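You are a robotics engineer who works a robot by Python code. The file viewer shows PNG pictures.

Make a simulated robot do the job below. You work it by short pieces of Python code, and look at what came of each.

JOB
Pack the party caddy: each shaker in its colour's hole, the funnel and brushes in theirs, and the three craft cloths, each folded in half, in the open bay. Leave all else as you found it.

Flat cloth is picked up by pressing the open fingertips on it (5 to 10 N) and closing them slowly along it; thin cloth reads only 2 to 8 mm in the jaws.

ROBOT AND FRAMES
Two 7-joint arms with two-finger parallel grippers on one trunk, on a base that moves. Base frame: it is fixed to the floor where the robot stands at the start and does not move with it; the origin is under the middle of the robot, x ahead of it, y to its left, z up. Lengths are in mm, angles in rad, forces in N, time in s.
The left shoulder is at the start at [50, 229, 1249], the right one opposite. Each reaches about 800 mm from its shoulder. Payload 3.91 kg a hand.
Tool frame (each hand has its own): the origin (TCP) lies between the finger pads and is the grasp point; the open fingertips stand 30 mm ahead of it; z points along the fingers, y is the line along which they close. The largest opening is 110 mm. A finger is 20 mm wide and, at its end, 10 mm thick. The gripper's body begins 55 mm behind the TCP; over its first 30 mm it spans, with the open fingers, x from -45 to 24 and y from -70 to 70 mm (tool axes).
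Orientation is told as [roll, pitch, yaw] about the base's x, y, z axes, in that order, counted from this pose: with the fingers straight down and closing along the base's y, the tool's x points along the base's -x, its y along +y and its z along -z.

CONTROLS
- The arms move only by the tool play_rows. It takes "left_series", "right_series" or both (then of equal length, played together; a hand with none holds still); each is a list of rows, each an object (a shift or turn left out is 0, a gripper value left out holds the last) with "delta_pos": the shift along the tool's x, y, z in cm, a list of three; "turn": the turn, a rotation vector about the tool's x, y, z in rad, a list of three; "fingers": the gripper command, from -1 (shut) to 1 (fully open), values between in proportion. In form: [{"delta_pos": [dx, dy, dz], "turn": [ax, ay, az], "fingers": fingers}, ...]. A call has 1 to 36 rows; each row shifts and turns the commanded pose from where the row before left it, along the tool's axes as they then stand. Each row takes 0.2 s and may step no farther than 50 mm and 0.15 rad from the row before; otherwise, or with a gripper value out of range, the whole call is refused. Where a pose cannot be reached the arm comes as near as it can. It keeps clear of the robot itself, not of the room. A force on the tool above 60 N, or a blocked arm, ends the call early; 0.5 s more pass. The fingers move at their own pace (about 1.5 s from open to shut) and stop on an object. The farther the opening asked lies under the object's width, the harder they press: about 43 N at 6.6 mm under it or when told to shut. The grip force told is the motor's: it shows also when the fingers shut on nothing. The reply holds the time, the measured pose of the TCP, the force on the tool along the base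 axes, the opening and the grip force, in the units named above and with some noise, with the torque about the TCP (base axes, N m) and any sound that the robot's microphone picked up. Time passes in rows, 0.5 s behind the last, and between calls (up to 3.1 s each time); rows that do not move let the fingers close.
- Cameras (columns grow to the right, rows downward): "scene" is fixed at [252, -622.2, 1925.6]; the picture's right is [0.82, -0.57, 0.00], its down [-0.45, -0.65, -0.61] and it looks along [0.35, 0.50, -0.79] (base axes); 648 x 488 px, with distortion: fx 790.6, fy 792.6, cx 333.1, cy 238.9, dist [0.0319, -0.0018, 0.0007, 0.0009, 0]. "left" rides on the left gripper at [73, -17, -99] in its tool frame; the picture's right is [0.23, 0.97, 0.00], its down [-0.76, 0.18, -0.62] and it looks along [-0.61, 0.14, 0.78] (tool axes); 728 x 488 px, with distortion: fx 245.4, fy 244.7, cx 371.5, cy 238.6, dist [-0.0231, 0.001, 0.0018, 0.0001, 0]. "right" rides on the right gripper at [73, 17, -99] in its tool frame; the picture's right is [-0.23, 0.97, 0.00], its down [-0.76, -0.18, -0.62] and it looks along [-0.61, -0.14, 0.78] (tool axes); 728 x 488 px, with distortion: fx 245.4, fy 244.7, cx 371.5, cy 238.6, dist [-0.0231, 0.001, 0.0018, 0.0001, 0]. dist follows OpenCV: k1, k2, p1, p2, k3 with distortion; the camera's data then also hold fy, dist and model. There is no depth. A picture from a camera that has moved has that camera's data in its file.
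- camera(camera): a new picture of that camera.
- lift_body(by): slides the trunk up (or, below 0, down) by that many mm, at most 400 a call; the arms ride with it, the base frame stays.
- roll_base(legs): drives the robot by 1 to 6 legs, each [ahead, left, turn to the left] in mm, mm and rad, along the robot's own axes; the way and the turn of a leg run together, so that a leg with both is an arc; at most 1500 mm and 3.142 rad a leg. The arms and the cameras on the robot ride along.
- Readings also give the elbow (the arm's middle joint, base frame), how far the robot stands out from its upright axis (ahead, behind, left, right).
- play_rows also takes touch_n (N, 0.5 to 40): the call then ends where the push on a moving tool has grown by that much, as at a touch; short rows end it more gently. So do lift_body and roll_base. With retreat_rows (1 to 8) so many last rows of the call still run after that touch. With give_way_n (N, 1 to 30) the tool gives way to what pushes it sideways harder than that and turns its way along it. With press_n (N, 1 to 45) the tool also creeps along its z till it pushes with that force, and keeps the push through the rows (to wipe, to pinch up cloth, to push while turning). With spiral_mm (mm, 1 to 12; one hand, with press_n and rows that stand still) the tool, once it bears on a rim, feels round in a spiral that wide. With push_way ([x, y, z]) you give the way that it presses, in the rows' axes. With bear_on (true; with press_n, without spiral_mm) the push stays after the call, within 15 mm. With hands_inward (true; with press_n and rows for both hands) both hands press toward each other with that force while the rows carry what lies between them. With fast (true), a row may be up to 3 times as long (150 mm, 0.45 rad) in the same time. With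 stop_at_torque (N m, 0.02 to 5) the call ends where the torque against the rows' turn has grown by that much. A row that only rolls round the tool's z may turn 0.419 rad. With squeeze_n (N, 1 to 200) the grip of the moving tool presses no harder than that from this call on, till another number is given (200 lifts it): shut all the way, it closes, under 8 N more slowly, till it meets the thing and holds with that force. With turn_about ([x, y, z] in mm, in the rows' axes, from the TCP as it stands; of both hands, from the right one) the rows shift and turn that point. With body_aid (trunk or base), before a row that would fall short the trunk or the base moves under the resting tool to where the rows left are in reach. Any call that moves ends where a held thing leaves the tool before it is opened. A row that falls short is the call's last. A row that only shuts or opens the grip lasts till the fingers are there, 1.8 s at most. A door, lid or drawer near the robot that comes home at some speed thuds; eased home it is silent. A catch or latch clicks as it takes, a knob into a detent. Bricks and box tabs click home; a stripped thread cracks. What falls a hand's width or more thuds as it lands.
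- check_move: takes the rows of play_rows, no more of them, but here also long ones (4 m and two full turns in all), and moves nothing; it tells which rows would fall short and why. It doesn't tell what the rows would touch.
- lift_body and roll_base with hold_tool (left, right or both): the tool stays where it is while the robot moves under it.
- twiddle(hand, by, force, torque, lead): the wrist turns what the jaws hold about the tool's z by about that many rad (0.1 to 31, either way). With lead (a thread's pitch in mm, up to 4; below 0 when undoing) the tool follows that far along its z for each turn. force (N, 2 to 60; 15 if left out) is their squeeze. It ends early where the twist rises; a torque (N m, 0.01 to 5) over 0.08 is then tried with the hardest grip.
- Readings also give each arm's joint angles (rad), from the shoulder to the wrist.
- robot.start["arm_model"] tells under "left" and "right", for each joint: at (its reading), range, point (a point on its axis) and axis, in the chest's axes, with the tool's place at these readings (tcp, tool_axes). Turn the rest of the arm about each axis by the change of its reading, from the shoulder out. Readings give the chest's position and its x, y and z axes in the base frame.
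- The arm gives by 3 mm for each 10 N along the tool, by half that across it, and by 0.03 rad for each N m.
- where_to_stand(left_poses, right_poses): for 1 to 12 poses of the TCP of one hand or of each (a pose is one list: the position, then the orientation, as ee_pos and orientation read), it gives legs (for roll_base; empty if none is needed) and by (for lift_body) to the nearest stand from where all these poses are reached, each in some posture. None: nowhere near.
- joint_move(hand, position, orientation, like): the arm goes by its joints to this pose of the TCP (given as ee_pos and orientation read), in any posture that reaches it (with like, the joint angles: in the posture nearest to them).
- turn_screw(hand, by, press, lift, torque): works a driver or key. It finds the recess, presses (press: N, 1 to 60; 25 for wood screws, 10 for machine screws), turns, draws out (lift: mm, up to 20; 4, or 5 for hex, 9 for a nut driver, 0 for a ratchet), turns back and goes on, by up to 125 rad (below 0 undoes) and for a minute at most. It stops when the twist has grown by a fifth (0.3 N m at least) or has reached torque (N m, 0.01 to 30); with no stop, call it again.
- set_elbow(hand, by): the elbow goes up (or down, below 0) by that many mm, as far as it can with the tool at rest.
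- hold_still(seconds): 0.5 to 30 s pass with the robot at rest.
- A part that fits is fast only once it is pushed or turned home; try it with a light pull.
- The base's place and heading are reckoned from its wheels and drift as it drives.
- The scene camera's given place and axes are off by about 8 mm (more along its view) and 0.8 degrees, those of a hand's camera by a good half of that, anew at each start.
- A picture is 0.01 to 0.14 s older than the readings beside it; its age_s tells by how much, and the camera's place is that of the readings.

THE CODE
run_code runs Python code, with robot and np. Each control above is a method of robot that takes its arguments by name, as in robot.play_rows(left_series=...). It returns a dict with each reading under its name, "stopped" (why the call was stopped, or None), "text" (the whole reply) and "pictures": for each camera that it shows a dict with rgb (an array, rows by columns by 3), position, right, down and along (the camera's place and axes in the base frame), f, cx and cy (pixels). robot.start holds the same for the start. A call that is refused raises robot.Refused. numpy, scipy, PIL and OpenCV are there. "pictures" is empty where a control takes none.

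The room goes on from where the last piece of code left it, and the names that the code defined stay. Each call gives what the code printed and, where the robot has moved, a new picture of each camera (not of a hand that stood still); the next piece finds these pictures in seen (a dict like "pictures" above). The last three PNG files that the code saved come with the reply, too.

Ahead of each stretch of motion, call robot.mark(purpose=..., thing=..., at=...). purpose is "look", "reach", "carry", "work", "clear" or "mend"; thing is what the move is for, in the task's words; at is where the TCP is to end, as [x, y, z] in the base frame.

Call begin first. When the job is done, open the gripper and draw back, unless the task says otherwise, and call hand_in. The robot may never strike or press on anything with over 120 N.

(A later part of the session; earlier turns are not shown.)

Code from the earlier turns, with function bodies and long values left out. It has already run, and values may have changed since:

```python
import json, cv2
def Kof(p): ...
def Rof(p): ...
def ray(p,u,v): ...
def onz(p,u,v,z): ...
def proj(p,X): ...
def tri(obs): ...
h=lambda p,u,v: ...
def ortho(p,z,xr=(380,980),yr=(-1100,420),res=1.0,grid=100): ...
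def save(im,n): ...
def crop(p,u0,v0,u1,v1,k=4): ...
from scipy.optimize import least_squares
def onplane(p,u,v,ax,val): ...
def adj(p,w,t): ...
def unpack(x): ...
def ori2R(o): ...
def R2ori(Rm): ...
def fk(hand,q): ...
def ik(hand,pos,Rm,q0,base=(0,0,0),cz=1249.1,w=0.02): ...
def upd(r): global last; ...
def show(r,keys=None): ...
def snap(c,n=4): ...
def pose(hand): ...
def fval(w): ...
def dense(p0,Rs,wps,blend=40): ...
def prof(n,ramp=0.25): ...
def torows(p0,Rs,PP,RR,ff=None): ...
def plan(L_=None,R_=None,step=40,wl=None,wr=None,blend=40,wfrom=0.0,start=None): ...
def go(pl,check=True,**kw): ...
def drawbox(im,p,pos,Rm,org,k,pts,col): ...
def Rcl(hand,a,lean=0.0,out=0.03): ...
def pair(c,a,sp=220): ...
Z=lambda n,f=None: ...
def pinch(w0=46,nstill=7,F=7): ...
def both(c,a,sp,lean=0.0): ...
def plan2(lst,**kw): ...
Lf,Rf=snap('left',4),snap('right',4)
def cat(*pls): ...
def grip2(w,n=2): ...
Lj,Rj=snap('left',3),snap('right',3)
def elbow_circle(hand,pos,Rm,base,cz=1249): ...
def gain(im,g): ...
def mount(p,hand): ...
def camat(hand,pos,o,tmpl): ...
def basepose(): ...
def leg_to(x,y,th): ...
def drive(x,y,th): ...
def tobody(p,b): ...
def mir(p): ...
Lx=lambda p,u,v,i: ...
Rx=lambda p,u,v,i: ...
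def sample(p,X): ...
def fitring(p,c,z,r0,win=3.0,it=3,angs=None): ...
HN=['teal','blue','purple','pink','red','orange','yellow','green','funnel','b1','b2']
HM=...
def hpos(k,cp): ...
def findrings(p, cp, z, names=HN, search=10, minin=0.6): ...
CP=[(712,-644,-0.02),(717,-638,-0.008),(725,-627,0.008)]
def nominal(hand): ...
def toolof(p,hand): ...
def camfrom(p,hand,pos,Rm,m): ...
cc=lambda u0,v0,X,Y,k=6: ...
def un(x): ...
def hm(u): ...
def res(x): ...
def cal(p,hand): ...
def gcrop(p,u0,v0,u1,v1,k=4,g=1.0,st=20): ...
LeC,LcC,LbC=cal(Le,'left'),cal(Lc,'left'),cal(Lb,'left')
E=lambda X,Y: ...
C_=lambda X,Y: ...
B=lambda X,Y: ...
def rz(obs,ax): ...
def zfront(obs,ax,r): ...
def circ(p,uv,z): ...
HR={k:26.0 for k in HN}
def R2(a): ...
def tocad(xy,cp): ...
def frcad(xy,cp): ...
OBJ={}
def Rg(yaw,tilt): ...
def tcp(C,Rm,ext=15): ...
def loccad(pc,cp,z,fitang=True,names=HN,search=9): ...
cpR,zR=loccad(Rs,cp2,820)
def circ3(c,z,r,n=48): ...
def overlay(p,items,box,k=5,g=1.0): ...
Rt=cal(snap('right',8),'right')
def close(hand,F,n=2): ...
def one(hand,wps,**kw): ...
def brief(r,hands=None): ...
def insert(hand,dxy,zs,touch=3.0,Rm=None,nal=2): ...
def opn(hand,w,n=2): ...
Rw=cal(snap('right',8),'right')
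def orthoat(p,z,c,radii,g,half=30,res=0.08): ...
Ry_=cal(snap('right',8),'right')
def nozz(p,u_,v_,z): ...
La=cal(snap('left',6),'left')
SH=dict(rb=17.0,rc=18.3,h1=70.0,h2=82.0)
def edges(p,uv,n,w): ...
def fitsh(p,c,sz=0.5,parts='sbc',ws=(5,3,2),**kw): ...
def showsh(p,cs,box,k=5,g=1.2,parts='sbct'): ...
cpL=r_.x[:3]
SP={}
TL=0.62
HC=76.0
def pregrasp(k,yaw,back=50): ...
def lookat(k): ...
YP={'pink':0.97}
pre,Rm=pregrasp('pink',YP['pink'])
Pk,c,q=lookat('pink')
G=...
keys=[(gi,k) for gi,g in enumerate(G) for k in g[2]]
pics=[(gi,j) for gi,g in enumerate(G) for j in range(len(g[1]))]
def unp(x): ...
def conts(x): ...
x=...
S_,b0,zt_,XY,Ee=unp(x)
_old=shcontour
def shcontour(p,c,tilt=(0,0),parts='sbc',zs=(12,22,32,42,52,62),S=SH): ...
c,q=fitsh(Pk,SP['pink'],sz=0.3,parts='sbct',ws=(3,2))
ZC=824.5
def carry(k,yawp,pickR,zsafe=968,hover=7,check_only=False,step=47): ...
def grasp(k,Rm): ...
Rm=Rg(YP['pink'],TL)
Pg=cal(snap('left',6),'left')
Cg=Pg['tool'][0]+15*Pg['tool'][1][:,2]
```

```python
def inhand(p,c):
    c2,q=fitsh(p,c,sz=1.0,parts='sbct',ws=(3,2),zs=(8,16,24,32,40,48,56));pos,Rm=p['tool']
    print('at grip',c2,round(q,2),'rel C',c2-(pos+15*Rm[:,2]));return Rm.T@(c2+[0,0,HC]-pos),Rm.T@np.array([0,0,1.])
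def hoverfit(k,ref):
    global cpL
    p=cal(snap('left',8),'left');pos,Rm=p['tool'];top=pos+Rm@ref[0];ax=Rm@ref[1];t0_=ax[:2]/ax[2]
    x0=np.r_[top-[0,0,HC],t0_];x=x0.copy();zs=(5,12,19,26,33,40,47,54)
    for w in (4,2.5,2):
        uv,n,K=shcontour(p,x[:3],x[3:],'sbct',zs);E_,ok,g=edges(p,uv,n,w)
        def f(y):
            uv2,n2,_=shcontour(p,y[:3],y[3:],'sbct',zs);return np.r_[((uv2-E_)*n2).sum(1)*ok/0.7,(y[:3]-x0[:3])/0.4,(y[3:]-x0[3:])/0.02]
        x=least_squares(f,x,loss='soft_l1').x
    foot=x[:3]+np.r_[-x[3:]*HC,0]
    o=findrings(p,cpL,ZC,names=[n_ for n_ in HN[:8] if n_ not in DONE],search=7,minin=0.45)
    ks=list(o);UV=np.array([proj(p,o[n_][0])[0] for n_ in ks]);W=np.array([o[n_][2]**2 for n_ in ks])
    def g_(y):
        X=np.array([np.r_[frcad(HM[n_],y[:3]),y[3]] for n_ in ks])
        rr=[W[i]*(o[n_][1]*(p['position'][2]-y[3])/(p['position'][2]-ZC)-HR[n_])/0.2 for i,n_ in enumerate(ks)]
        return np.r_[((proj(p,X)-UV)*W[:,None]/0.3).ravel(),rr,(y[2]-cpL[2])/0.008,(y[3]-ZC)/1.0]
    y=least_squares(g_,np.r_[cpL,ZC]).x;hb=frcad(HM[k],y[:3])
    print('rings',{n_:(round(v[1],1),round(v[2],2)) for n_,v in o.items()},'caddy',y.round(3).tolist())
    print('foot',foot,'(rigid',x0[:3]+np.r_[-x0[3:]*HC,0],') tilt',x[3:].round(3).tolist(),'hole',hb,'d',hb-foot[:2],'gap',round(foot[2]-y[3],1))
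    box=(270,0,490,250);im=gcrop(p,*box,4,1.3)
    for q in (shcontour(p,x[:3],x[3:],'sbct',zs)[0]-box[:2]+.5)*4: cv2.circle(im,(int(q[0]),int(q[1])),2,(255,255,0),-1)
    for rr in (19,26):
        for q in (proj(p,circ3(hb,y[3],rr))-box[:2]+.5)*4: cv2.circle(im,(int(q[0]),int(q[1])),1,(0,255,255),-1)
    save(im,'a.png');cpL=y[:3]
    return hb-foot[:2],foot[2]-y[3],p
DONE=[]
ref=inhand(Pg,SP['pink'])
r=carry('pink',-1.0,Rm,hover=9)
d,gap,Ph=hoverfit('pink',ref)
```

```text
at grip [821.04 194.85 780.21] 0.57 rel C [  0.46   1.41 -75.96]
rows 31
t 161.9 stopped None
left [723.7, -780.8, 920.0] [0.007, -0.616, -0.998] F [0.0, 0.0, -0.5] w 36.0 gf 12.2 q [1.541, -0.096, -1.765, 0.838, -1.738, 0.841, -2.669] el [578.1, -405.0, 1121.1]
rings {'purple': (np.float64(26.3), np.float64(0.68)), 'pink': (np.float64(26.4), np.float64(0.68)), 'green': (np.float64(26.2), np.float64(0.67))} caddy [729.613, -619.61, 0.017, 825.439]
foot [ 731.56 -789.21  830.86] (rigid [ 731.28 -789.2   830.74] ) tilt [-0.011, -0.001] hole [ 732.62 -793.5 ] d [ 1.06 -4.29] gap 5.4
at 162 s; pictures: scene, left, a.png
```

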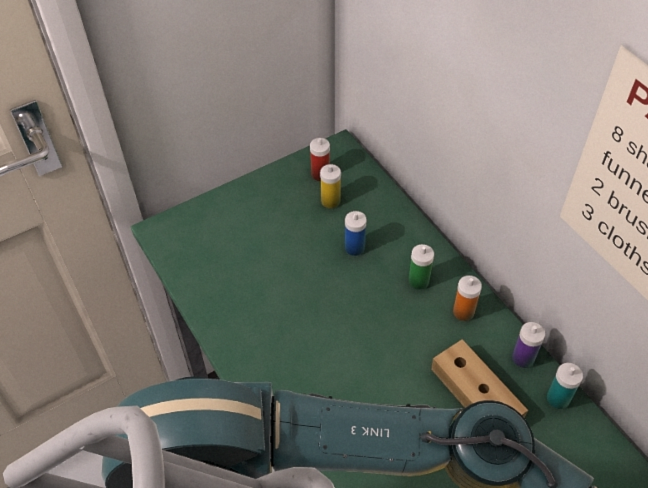

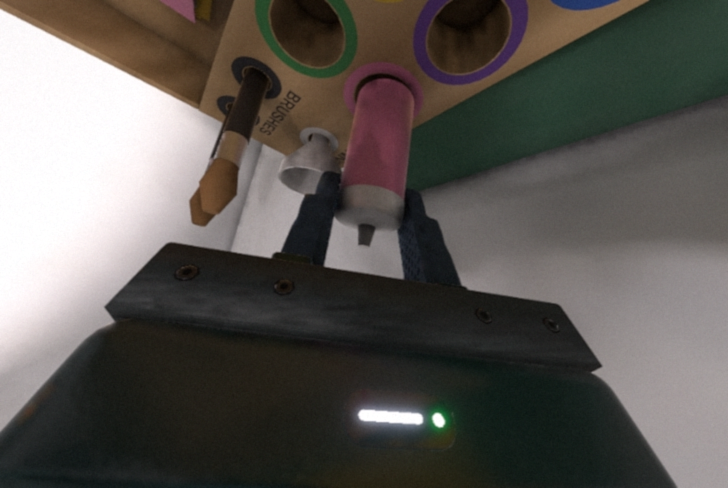

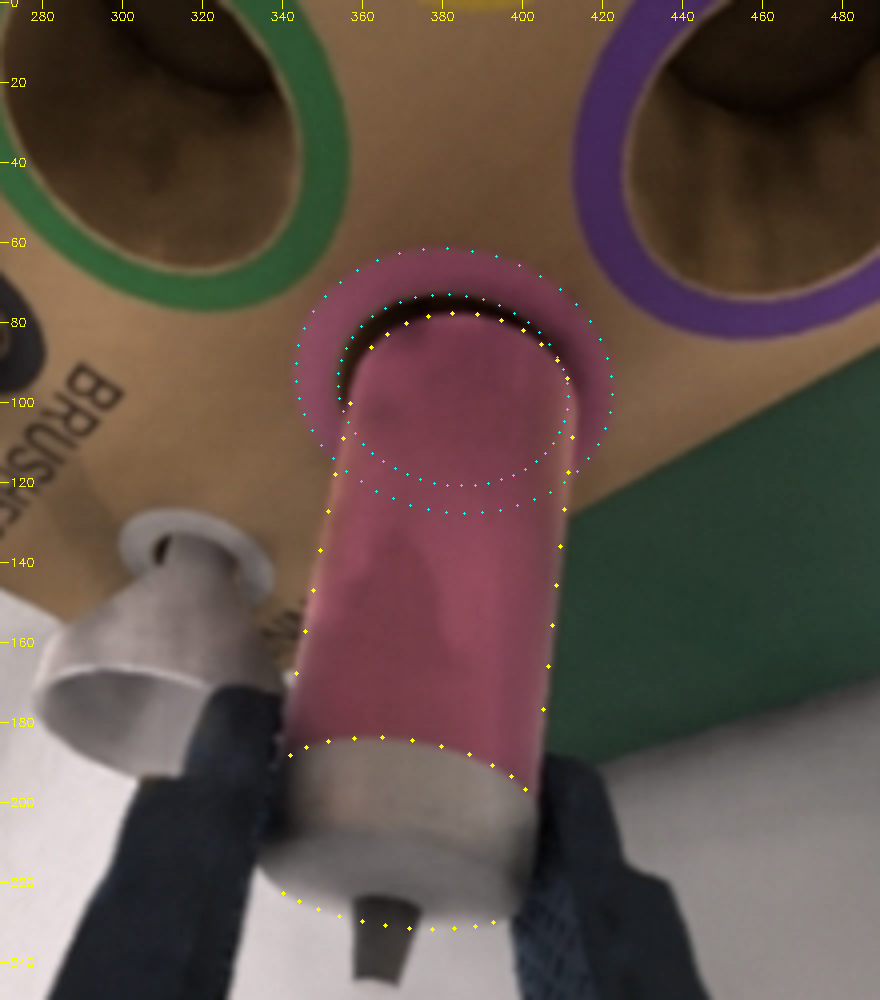

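```python
def lower(d,gap,touch=3.0):
    pre_=max(gap-2.5,0.6)
    zs=[pre_*0.25,pre_*0.35,pre_*0.4,1.8,2,2,3,4.5,5,5,5,5,3.5,2.5,2,2,2,2]
    r=insert('left',d,zs,touch=touch,nal=2);return r
z0=pose('left')[0][2]
r=lower(d,gap);print('depth',z0-pose('left')[0][2]-gap)
```

```text
t 165.7 stopped stopped in row 17 (left hand): the force on the tool changed by as much as was asked; the commanded pose now lies on the row's line, as far along as the tool got
left [724.9, -785.6, 878.1] [0.005, -0.62, -0.997] F [-0.2, 0.3, 0.8] w 36.0 gf 12.3 q [1.459, -0.145, -1.787, 0.735, -1.756, 0.777, -2.704] el [567.0, -415.9, 1096.0]
  > stopped in row 17 (left hand): the force on the tool changed by as much as was asked; the commanded pose now lies on the row's line, as far along as the tool got
went down 41.9
depth 36.48042765522291
at 166 s; pictures: scene, left
```

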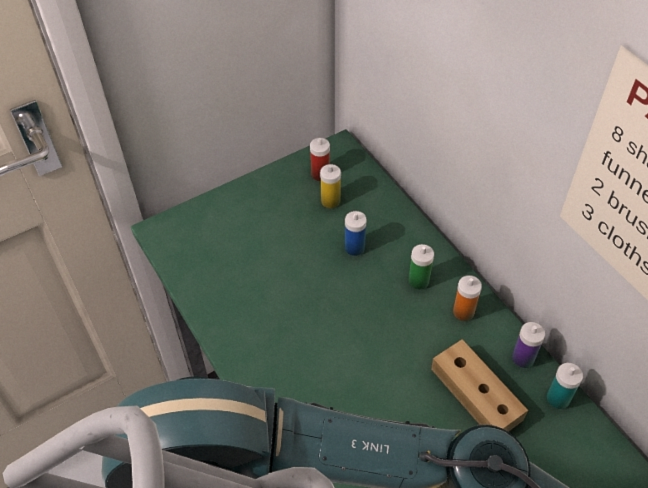

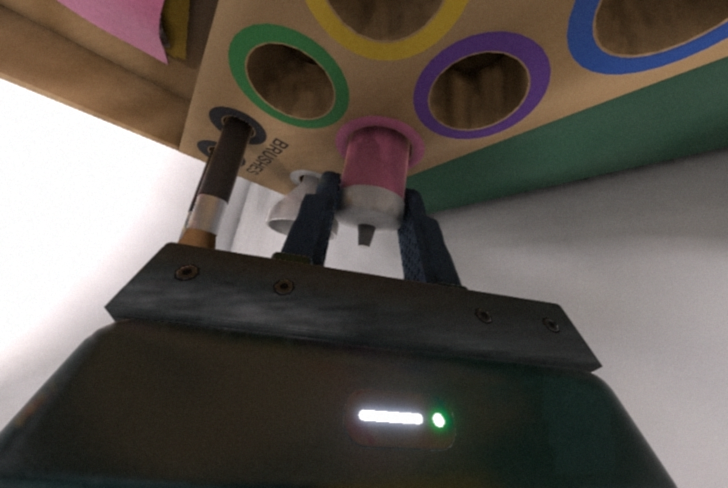

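```python
DONE.append('pink')
def leave_to(kdone,k,yaw):
    p0,Rs_=pose('left');pre,Rm=pregrasp(k,yaw)
    robot.mark(purpose='clear',thing=kdone+' shaker',at=(p0-60*Rs_[:,2]).round().tolist())
    pl=one('left',[(p0-68*Rs_[:,2],Rs_),(pre-40*Rm[:,2],Rm),(pre,Rm)],step=47,blend=28,w=52,wfrom=0.4)
    rows=opn('left',45)['left_series']+pl['left_series'];print('rows',len(rows))
    c_=robot.check_move(left_series=rows)['text'];assert 'every row' in c_,c_
    upd(robot.play_rows(left_series=rows[:2]))
    robot.mark(purpose='reach',thing=k+' shaker',at=tcp(SP[k]+[0,0,HC],Rm).round().tolist())
    pl=one('left',[(p0-68*Rs_[:,2],Rs_),(pre-40*Rm[:,2],Rm),(pre,Rm)],step=47,blend=28,w=52,wfrom=0.4)
    r=go(pl);return Rm
def lookat(k):
    p=cal(snap('left',6),'left');c,q=fitsh(p,np.r_[SP[k][:2],781.0],sz=0.3,parts='sbct',ws=(6,3,2),zs=(8,16,24,32,40,48,56,64));print(k,'was',SP[k],'now',c,'fit',round(q,2))
    uv=proj(p,c+[0,0,50])[0].astype(int);box=(uv[0]-90,max(0,uv[1]-85),uv[0]+90,max(0,uv[1]-85)+170)
    save(showsh(p,[c],box,4,1.5),'a.png');return p,c,q
Rm=leave_to('pink','green',0.3)
Pk,c,q=lookat('green')
```

```text
rows 24
t 171.3 stopped None
left [761.6, -24.0, 907.1] [-0.002, -0.618, 0.306] F [0.0, 0.2, 0.0] w 52.0 gf 0.0 q [1.85, 1.841, -2.018, 1.892, -2.206, 1.026, -2.162] el [386.1, 67.0, 1108.0]
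green was [801.24 -12.64 779.85] now [798.66 -14.26 781.33] fit 0.63
at 171 s; pictures: scene, left, a.png
```

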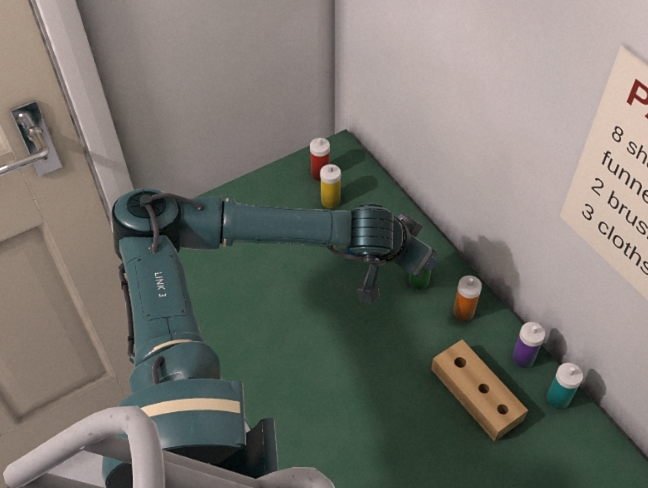

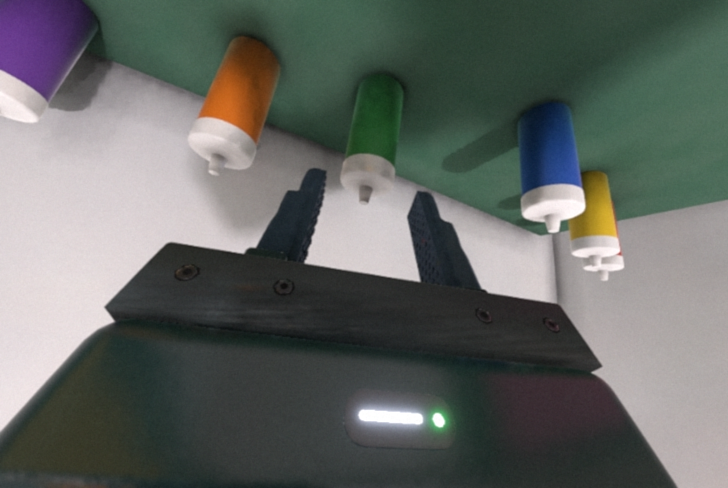

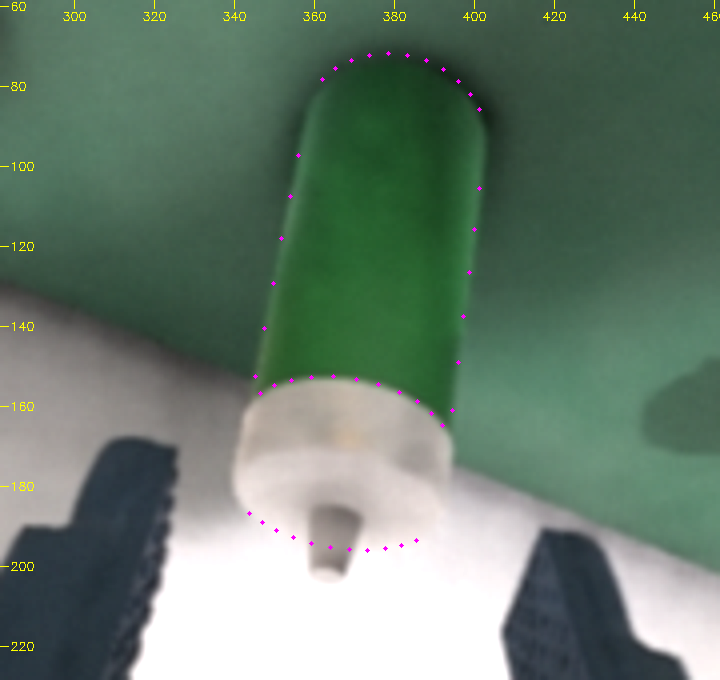

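```python
def fetch(k,c,Rm,yawp):
    SP[k]=c;r=grasp(k,Rm)
    Pg=cal(snap('left',6),'left');ref=inhand(Pg,SP[k])
    t_=carry(k,yawp,Rm,check_only=True);assert 'every row' in t_,t_
    r=carry(k,yawp,Rm,hover=9)
    return hoverfit(k,ref)+(ref,)
for k in('orange','blue'): SP[k]=fitsh(Pk,SP[k],sz=0.3,parts='sbct',ws=(4,2))[0];print(k,SP[k])
d,gap,Ph,ref=fetch('green',c,Rm,-0.735)
```

```text
orange [ 827.49 -104.71  781.01]
blue [742.34 104.85 781.13]
t 172.4 stopped None
left [790.1, -16.6, 870.0] [-0.002, -0.62, 0.305] F [-0.2, -0.3, 0.4] w 52.0 gf 0.0 q [1.796, 1.721, -2.112, 1.733, -2.21, 0.864, -2.105] el [420.2, 58.1, 1117.1]
t 174.2 stopped None
left [790.0, -16.5, 870.0] [-0.002, -0.619, 0.299] F [0.1, 0.1, 0.3] w 36.0 gf 11.7 q [1.794, 1.723, -2.11, 1.733, -2.206, 0.859, -2.115] el [418.8, 58.0, 1117.1]
  > left_mean force: [-0.1, -0.03, 0.19]
at grip [799.55 -14.1  780.74] 0.64 rel C [  0.63   0.29 -75.91]
rows 26
t 179.9 stopped None
left [672.5, -789.1, 920.2] [0.002, -0.618, -0.736] F [-0.4, 0.1, -0.7] w 36.0 gf 12.1 q [1.573, -0.159, -1.803, 0.991, -1.972, 0.998, -2.114] el [567.1, -421.0, 1130.1]
rings {'blue': (np.float64(26.2), np.float64(1.0)), 'purple': (np.float64(26.2), np.float64(1.0)), 'yellow': (np.float64(26.4), np.float64(0.73)), 'green': (np.float64(26.2), np.float64(0.72))} caddy [729.697, -619.004, 0.018, 825.713]
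foot [ 681.51 -795.32  830.81] (rigid [ 680.43 -795.13  831.01] ) tilt [-0.009, 0.002] hole [ 676.72 -793.89] d [-4.79  1.42] gap 5.1
at 180 s; pictures: scene, left, a.png
```

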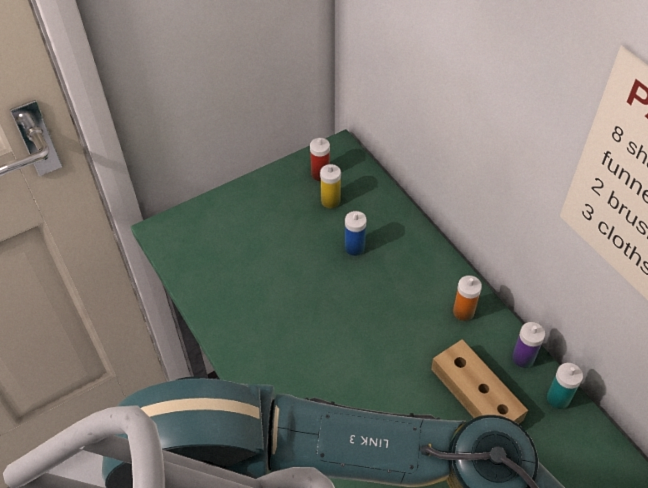

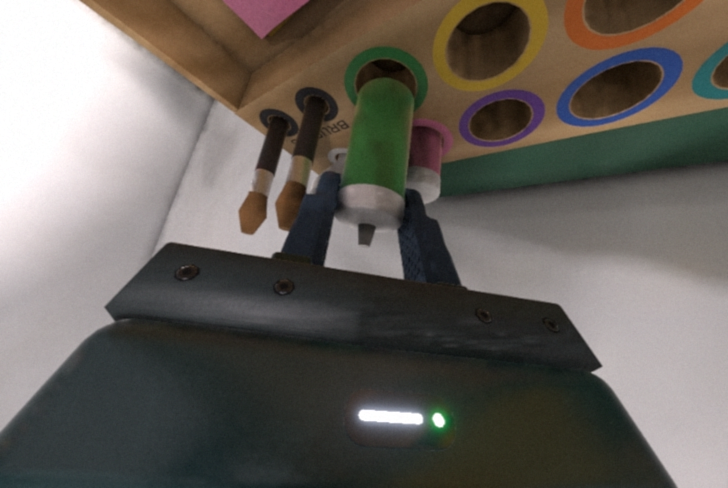

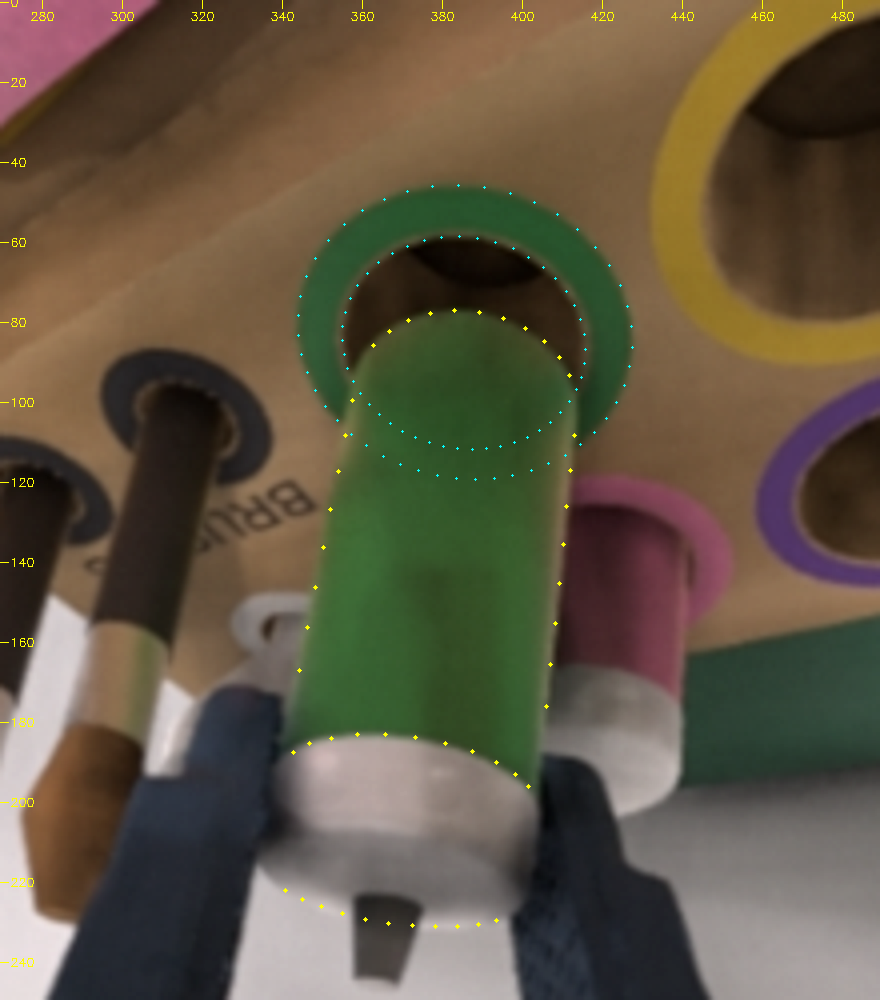

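```python
def seat(k,d,gap):
    z0=pose('left')[0][2];r=lower(d,gap);dep=z0-pose('left')[0][2]-gap;print('depth',round(dep,1))
    if dep>33: DONE.append(k)
    return dep
dep=seat('green',np.array([-4.4,1.35]),gap)
```

```text
t 183.7 stopped stopped in row 17 (left hand): the force on the tool changed by as much as was asked; the commanded pose now lies on the row's line, as far along as the tool got
left [667.1, -787.9, 878.1] [0.0, -0.618, -0.735] F [-0.3, 0.1, 0.4] w 36.0 gf 11.6 q [1.503, -0.175, -1.852, 0.97, -2.028, 0.942, -2.066] el [563.2, -424.2, 1108.1]
  > stopped in row 17 (left hand): the force on the tool changed by as much as was asked; the commanded pose now lies on the row's line, as far along as the tool got
went down 42.1
depth 37.0
at 184 s; pictures: scene, left
```

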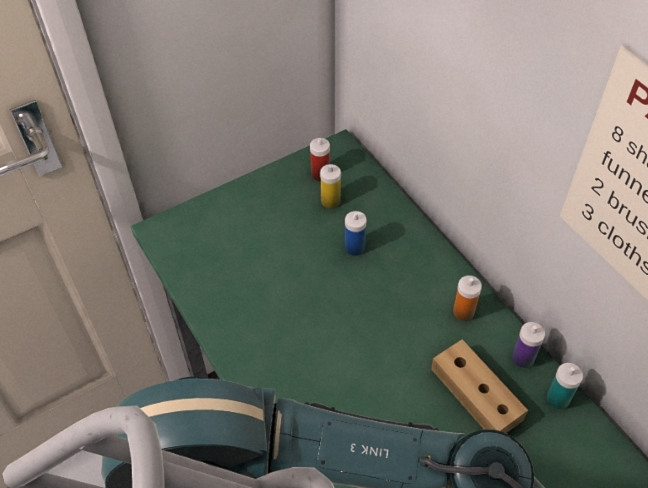

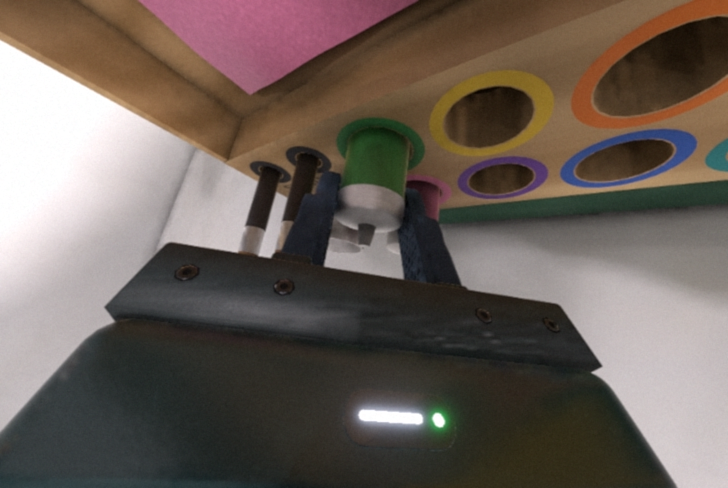

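```python
Rm=leave_to('green','purple',-0.1)
Pk,c,q=lookat('purple')
```

```text
rows 20
t 188.6 stopped None
left [819.5, -220.9, 910.0] [-0.003, -0.623, -0.103] F [-0.2, 0.0, 0.3] w 52.0 gf 0.0 q [1.815, 1.361, -2.072, 1.854, -2.147, 0.916, -2.089] el [514.2, 5.9, 1144.1]
purple was [ 857.33 -225.11  781.  ] now [ 858.37 -226.41  781.  ] fit 0.86
at 189 s; pictures: scene, left, a.png
```

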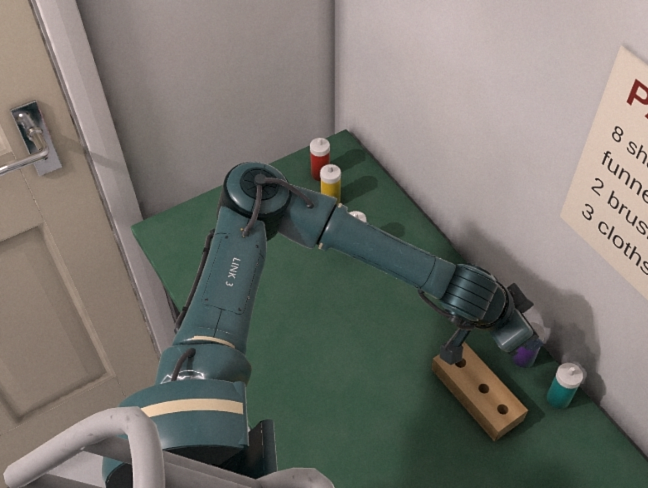

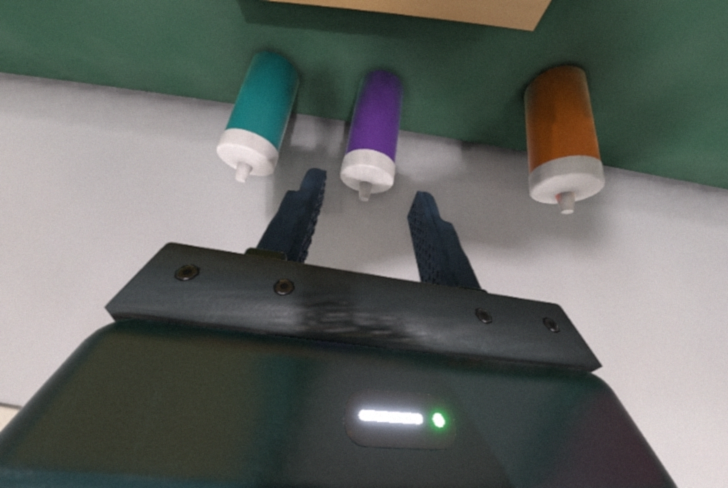

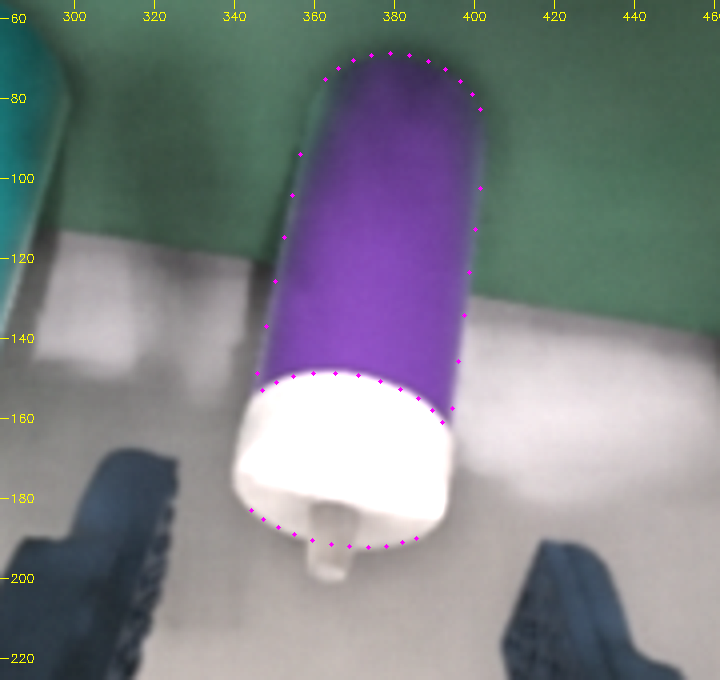

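```python
SP['teal']=fitsh(Pk,SP['teal'],sz=0.3,parts='sbct',ws=(4,2))[0]
d,gap,Ph,ref=fetch('purple',c,Rm,-0.95)
```

```text
t 189.7 stopped None
left [849.8, -226.0, 869.5] [0.002, -0.614, -0.096] F [-0.4, -0.2, 0.2] w 52.0 gf 0.0 q [1.703, 1.237, -2.087, 1.681, -2.157, 0.796, -2.049] el [543.0, -21.0, 1139.8]
t 191.5 stopped None
left [849.7, -225.9, 869.6] [0.002, -0.614, -0.096] F [-0.4, 0.3, 0.1] w 36.0 gf 12.3 q [1.703, 1.237, -2.087, 1.681, -2.157, 0.796, -2.049] el [543.0, -21.0, 1139.0]
  > left_mean force: [-0.26, 0.13, 0.25]
at grip [ 857.9  -226.79  781.52] 0.77 rel C [ -1.32   0.24 -74.69]
rows 19
t 195.7 stopped None
left [725.9, -728.2, 920.4] [0.009, -0.625, -0.951] F [-0.3, 0.4, -0.5] w 36.0 gf 11.1 q [1.604, 0.103, -1.838, 1.159, -1.836, 0.824, -2.438] el [606.0, -350.2, 1139.2]
rings {'blue': (np.float64(26.3), np.float64(0.62)), 'purple': (np.float64(26.3), np.float64(0.7)), 'yellow': (np.float64(26.3), np.float64(0.57))} caddy [729.479, -619.727, 0.018, 825.394]
foot [ 733.36 -735.46  831.17] (rigid [ 732.53 -734.78  832.46] ) tilt [-0.023, 0.015] hole [ 731.56 -735.65] d [-1.8  -0.19] gap 5.8
at 196 s; pictures: scene, left, a.png
```

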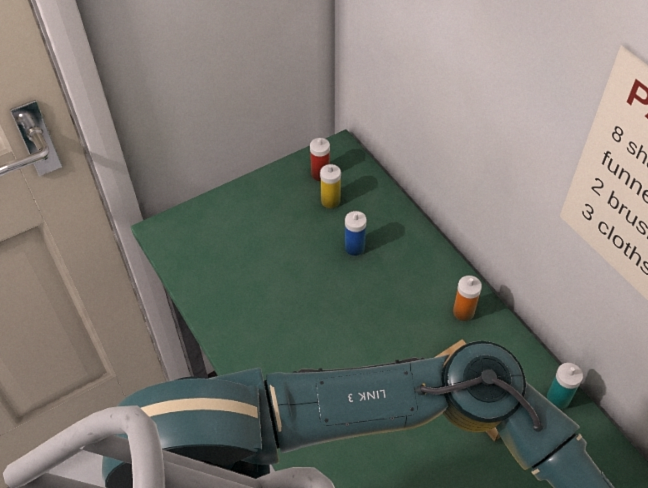

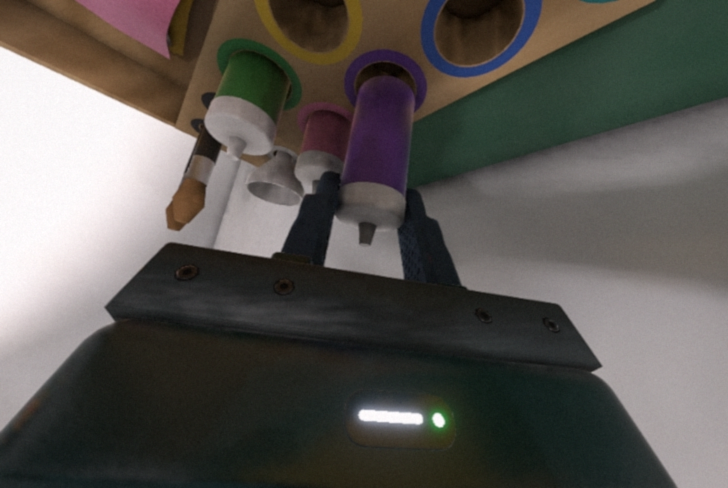

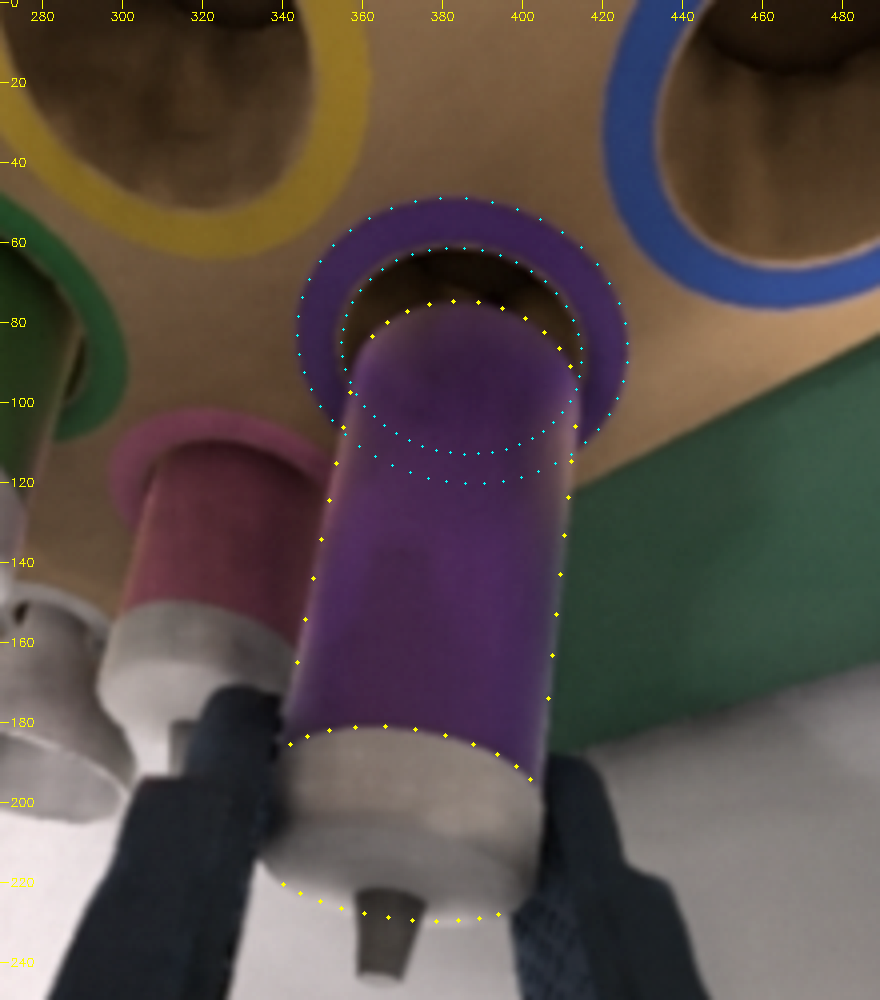

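```python
dep=seat('purple',np.array([-1.6,-0.35]),gap)
if dep>33:
    Rm=leave_to('purple','yellow',0.72)
    Pk,c,q=lookat('yellow')
```

```text
t 199.5 stopped stopped in row 17 (left hand): the force on the tool changed by as much as was asked; the commanded pose now lies on the row's line, as far along as the tool got
left [724.4, -728.3, 878.3] [0.007, -0.627, -0.951] F [-0.2, 0.2, 0.9] w 36.0 gf 11.6 q [1.532, 0.082, -1.874, 1.122, -1.897, 0.763, -2.409] el [604.1, -355.0, 1116.8]
  > stopped in row 17 (left hand): the force on the tool changed by as much as was asked; the commanded pose now lies on the row's line, as far along as the tool got
went down 42.1
depth 36.3
rows 28
t 205.9 stopped None
left [734.3, 196.7, 912.5] [0.003, -0.62, 0.714] F [0.0, 0.1, 0.3] w 52.0 gf 0.0 q [1.918, 1.948, -1.958, 1.388, -2.089, 0.997, -2.403] el [357.0, 71.0, 1095.0]
yellow was [759.75 221.21 781.  ] now [759.63 221.89 781.16] fit 0.94
at 206 s; pictures: scene, left, a.png
```

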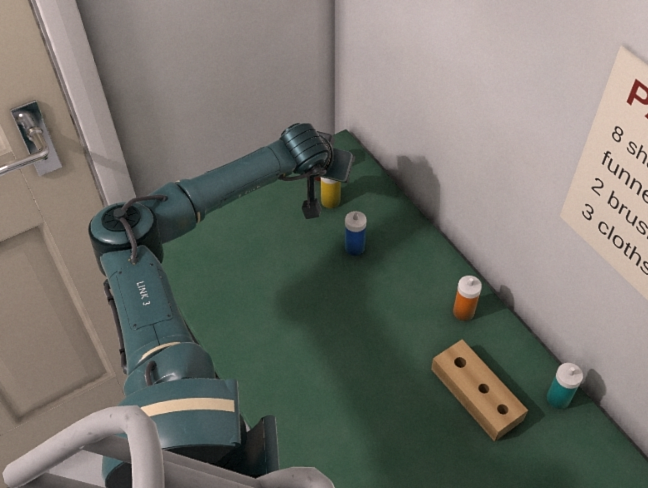

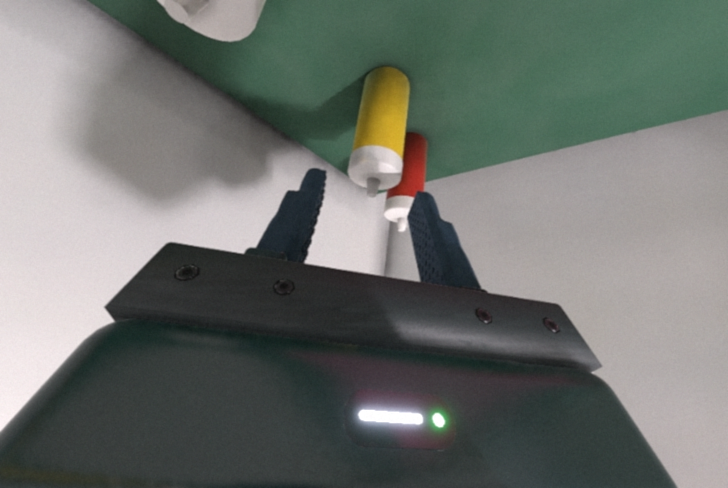

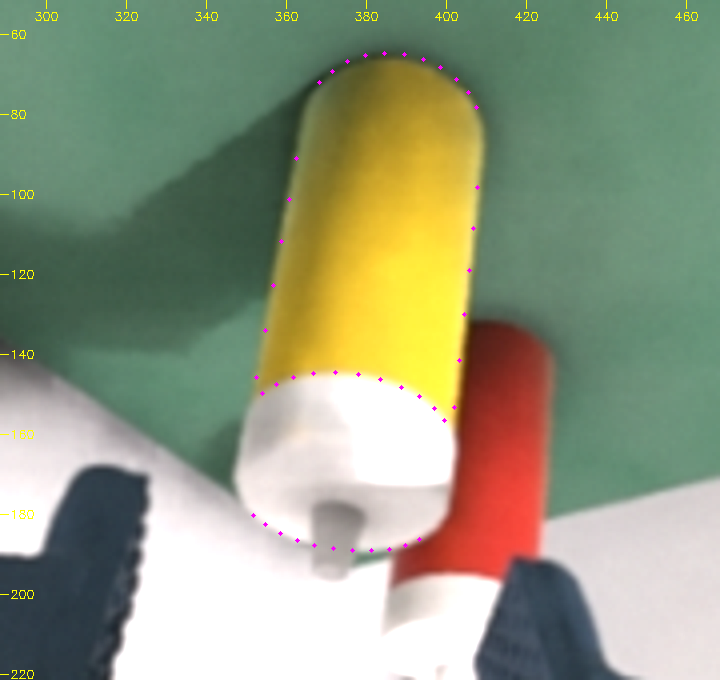

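```python
print('red',SP['red'],onz(Pk,402,231,877.5))
d,gap,Ph,ref=fetch('yellow',c,Rm,-0.735)
```

```text
red [782.75 287.61 781.  ] [778.25 292.54 877.5 ]
t 207.1 stopped None
left [753.7, 216.1, 869.0] [0.004, -0.62, 0.722] F [0.1, -0.2, 0.4] w 52.0 gf 0.1 q [1.976, 1.833, -2.197, 1.178, -1.993, 0.808, -2.41] el [391.1, 65.1, 1099.0]
t 208.6 stopped None
left [753.8, 215.7, 869.2] [0.004, -0.62, 0.722] F [0.4, -0.1, 0.3] w 36.0 gf 11.4 q [1.974, 1.834, -2.196, 1.18, -1.993, 0.81, -2.409] el [391.1, 65.1, 1099.0]
  > left_mean force: [0.12, -0.03, 0.44]
at grip [760.77 222.09 780.61] 0.49 rel C [ -0.1    1.06 -75.1 ]
rows 30
t 215.1 stopped None
left [665.4, -730.5, 924.4] [-0.005, -0.619, -0.735] F [-0.1, 0.1, -0.7] w 36.0 gf 11.5 q [1.627, 0.056, -1.827, 1.353, -2.046, 1.028, -1.951] el [600.0, -363.0, 1146.9]
rings {'teal': (np.float64(26.3), np.float64(1.0)), 'blue': (np.float64(26.2), np.float64(1.0)), 'red': (np.float64(26.4), np.float64(0.46)), 'orange': (np.float64(26.3), np.float64(0.8)), 'yellow': (np.float64(26.4), np.float64(0.67))} caddy [729.611, -619.195, 0.018, 825.861]
foot [ 674.41 -736.82  835.83] (rigid [ 673.5  -736.95  835.9 ] ) tilt [-0.01, 0.004] hole [ 675.59 -736.12] d [1.18 0.7 ] gap 10.0
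at 215 s; pictures: scene, left, a.png
```

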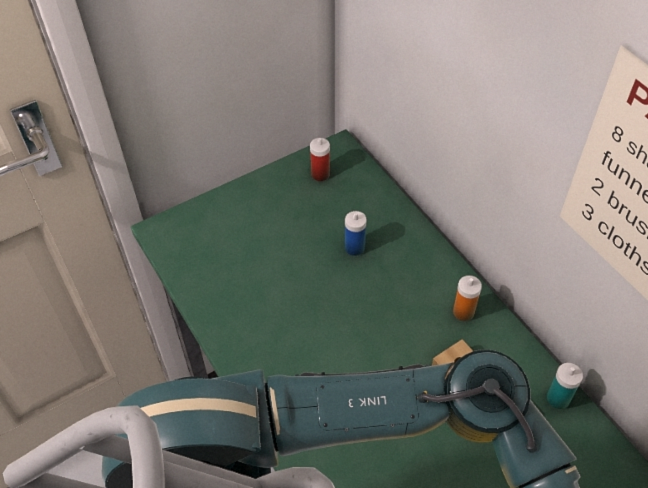

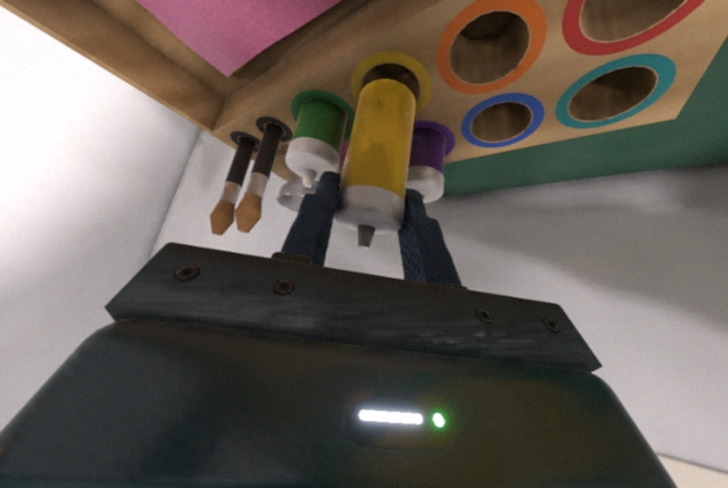

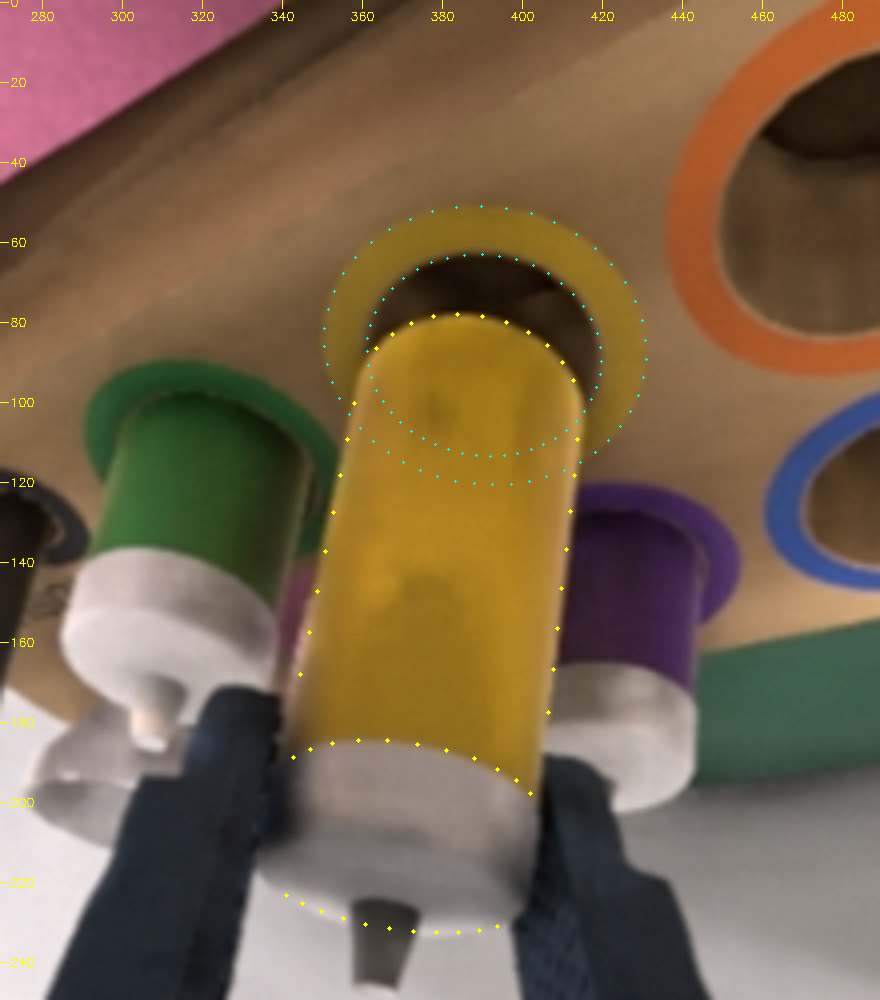

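```python
SP['red']=np.array([778.5,292.0,781])
dep=seat('yellow',np.array([1.4,0.7]),gap)
if dep>33:
    Rm=leave_to('yellow','blue',0.45)
    Pk,c,q=lookat('blue')
```

```text
t 218.9 stopped stopped in row 16 (left hand): the force on the tool changed by as much as was asked; the commanded pose now lies on the row's line, as far along as the tool got
left [667.2, -729.8, 877.5] [-0.005, -0.621, -0.733] F [-0.2, 0.2, 0.4] w 36.0 gf 12.3 q [1.546, 0.038, -1.878, 1.307, -2.122, 0.963, -1.915] el [598.1, -368.1, 1120.9]
  > stopped in row 16 (left hand): the force on the tool changed by as much as was asked; the commanded pose now lies on the row's line, as far along as the tool got
went down 46.9
depth 36.9
rows 26
t 224.8 stopped None
left [709.5, 88.8, 910.5] [0.0, -0.625, 0.445] F [-0.1, 0.0, 0.3] w 52.0 gf 0.0 q [1.878, 2.098, -1.937, 1.815, -2.149, 1.018, -2.402] el [310.8, 72.1, 1084.9]
blue was [742.34 104.85 781.13] now [741.15 105.15 781.05] fit 0.88
at 225 s; pictures: scene, left, a.png
```

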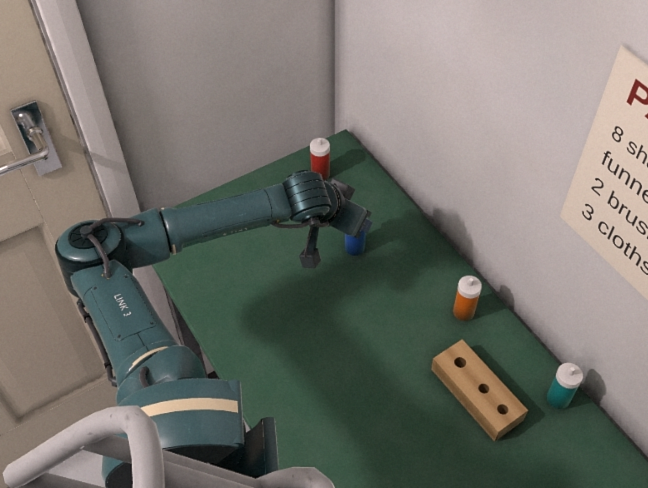

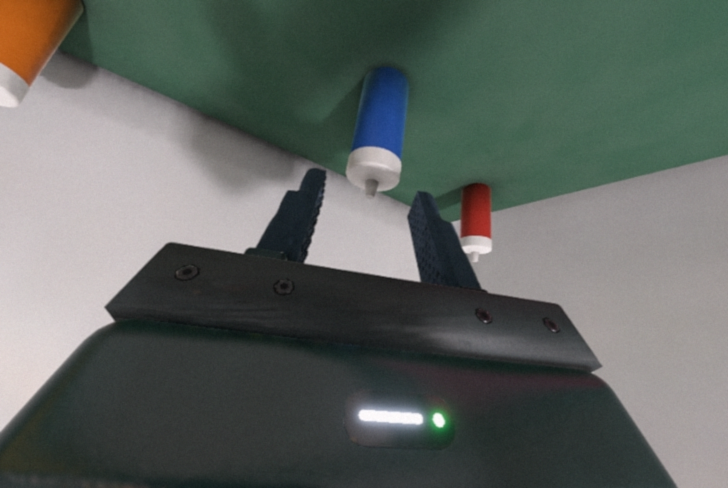

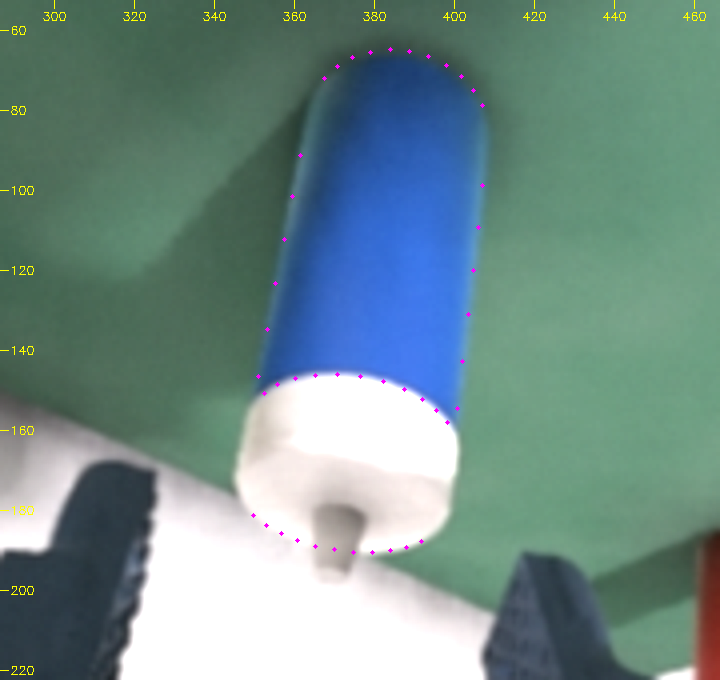

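```python
d,gap,Ph,ref=fetch('blue',c,Rm,-0.9)
```

```text
t 225.9 stopped None
left [734.1, 101.2, 869.1] [0.0, -0.62, 0.45] F [-0.3, 0.0, 0.4] w 52.0 gf 0.0 q [1.909, 1.998, -2.1, 1.655, -2.157, 0.876, -2.37] el [340.9, 71.1, 1088.0]
t 227.7 stopped None
left [734.0, 101.1, 869.2] [0.0, -0.62, 0.45] F [-0.1, 0.0, 0.3] w 36.0 gf 12.1 q [1.909, 1.998, -2.1, 1.656, -2.157, 0.874, -2.37] el [340.9, 71.1, 1088.0]
  > left_mean force: [-0.02, -0.01, 0.38]
at grip [743.53 105.91 779.54] 0.55 rel C [  1.17   1.53 -76.1 ]
rows 25
t 233.1 stopped None
left [726.7, -671.1, 922.3] [-0.002, -0.618, -0.894] F [-0.3, 0.3, -0.4] w 36.0 gf 11.8 q [1.609, 0.293, -1.808, 1.407, -1.951, 0.883, -2.309] el [623.1, -293.0, 1140.1]
rings {'teal': (np.float64(26.3), np.float64(0.62)), 'blue': (np.float64(26.3), np.float64(0.7)), 'orange': (np.float64(26.3), np.float64(0.5))} caddy [729.325, -619.425, 0.017, 825.435]
foot [ 735.35 -678.57  832.91] (rigid [ 734.97 -678.93  832.93] ) tilt [-0.008, -0.007] hole [ 730.34 -677.39] d [-5.02  1.18] gap 7.5
at 233 s; pictures: scene, left, a.png
```

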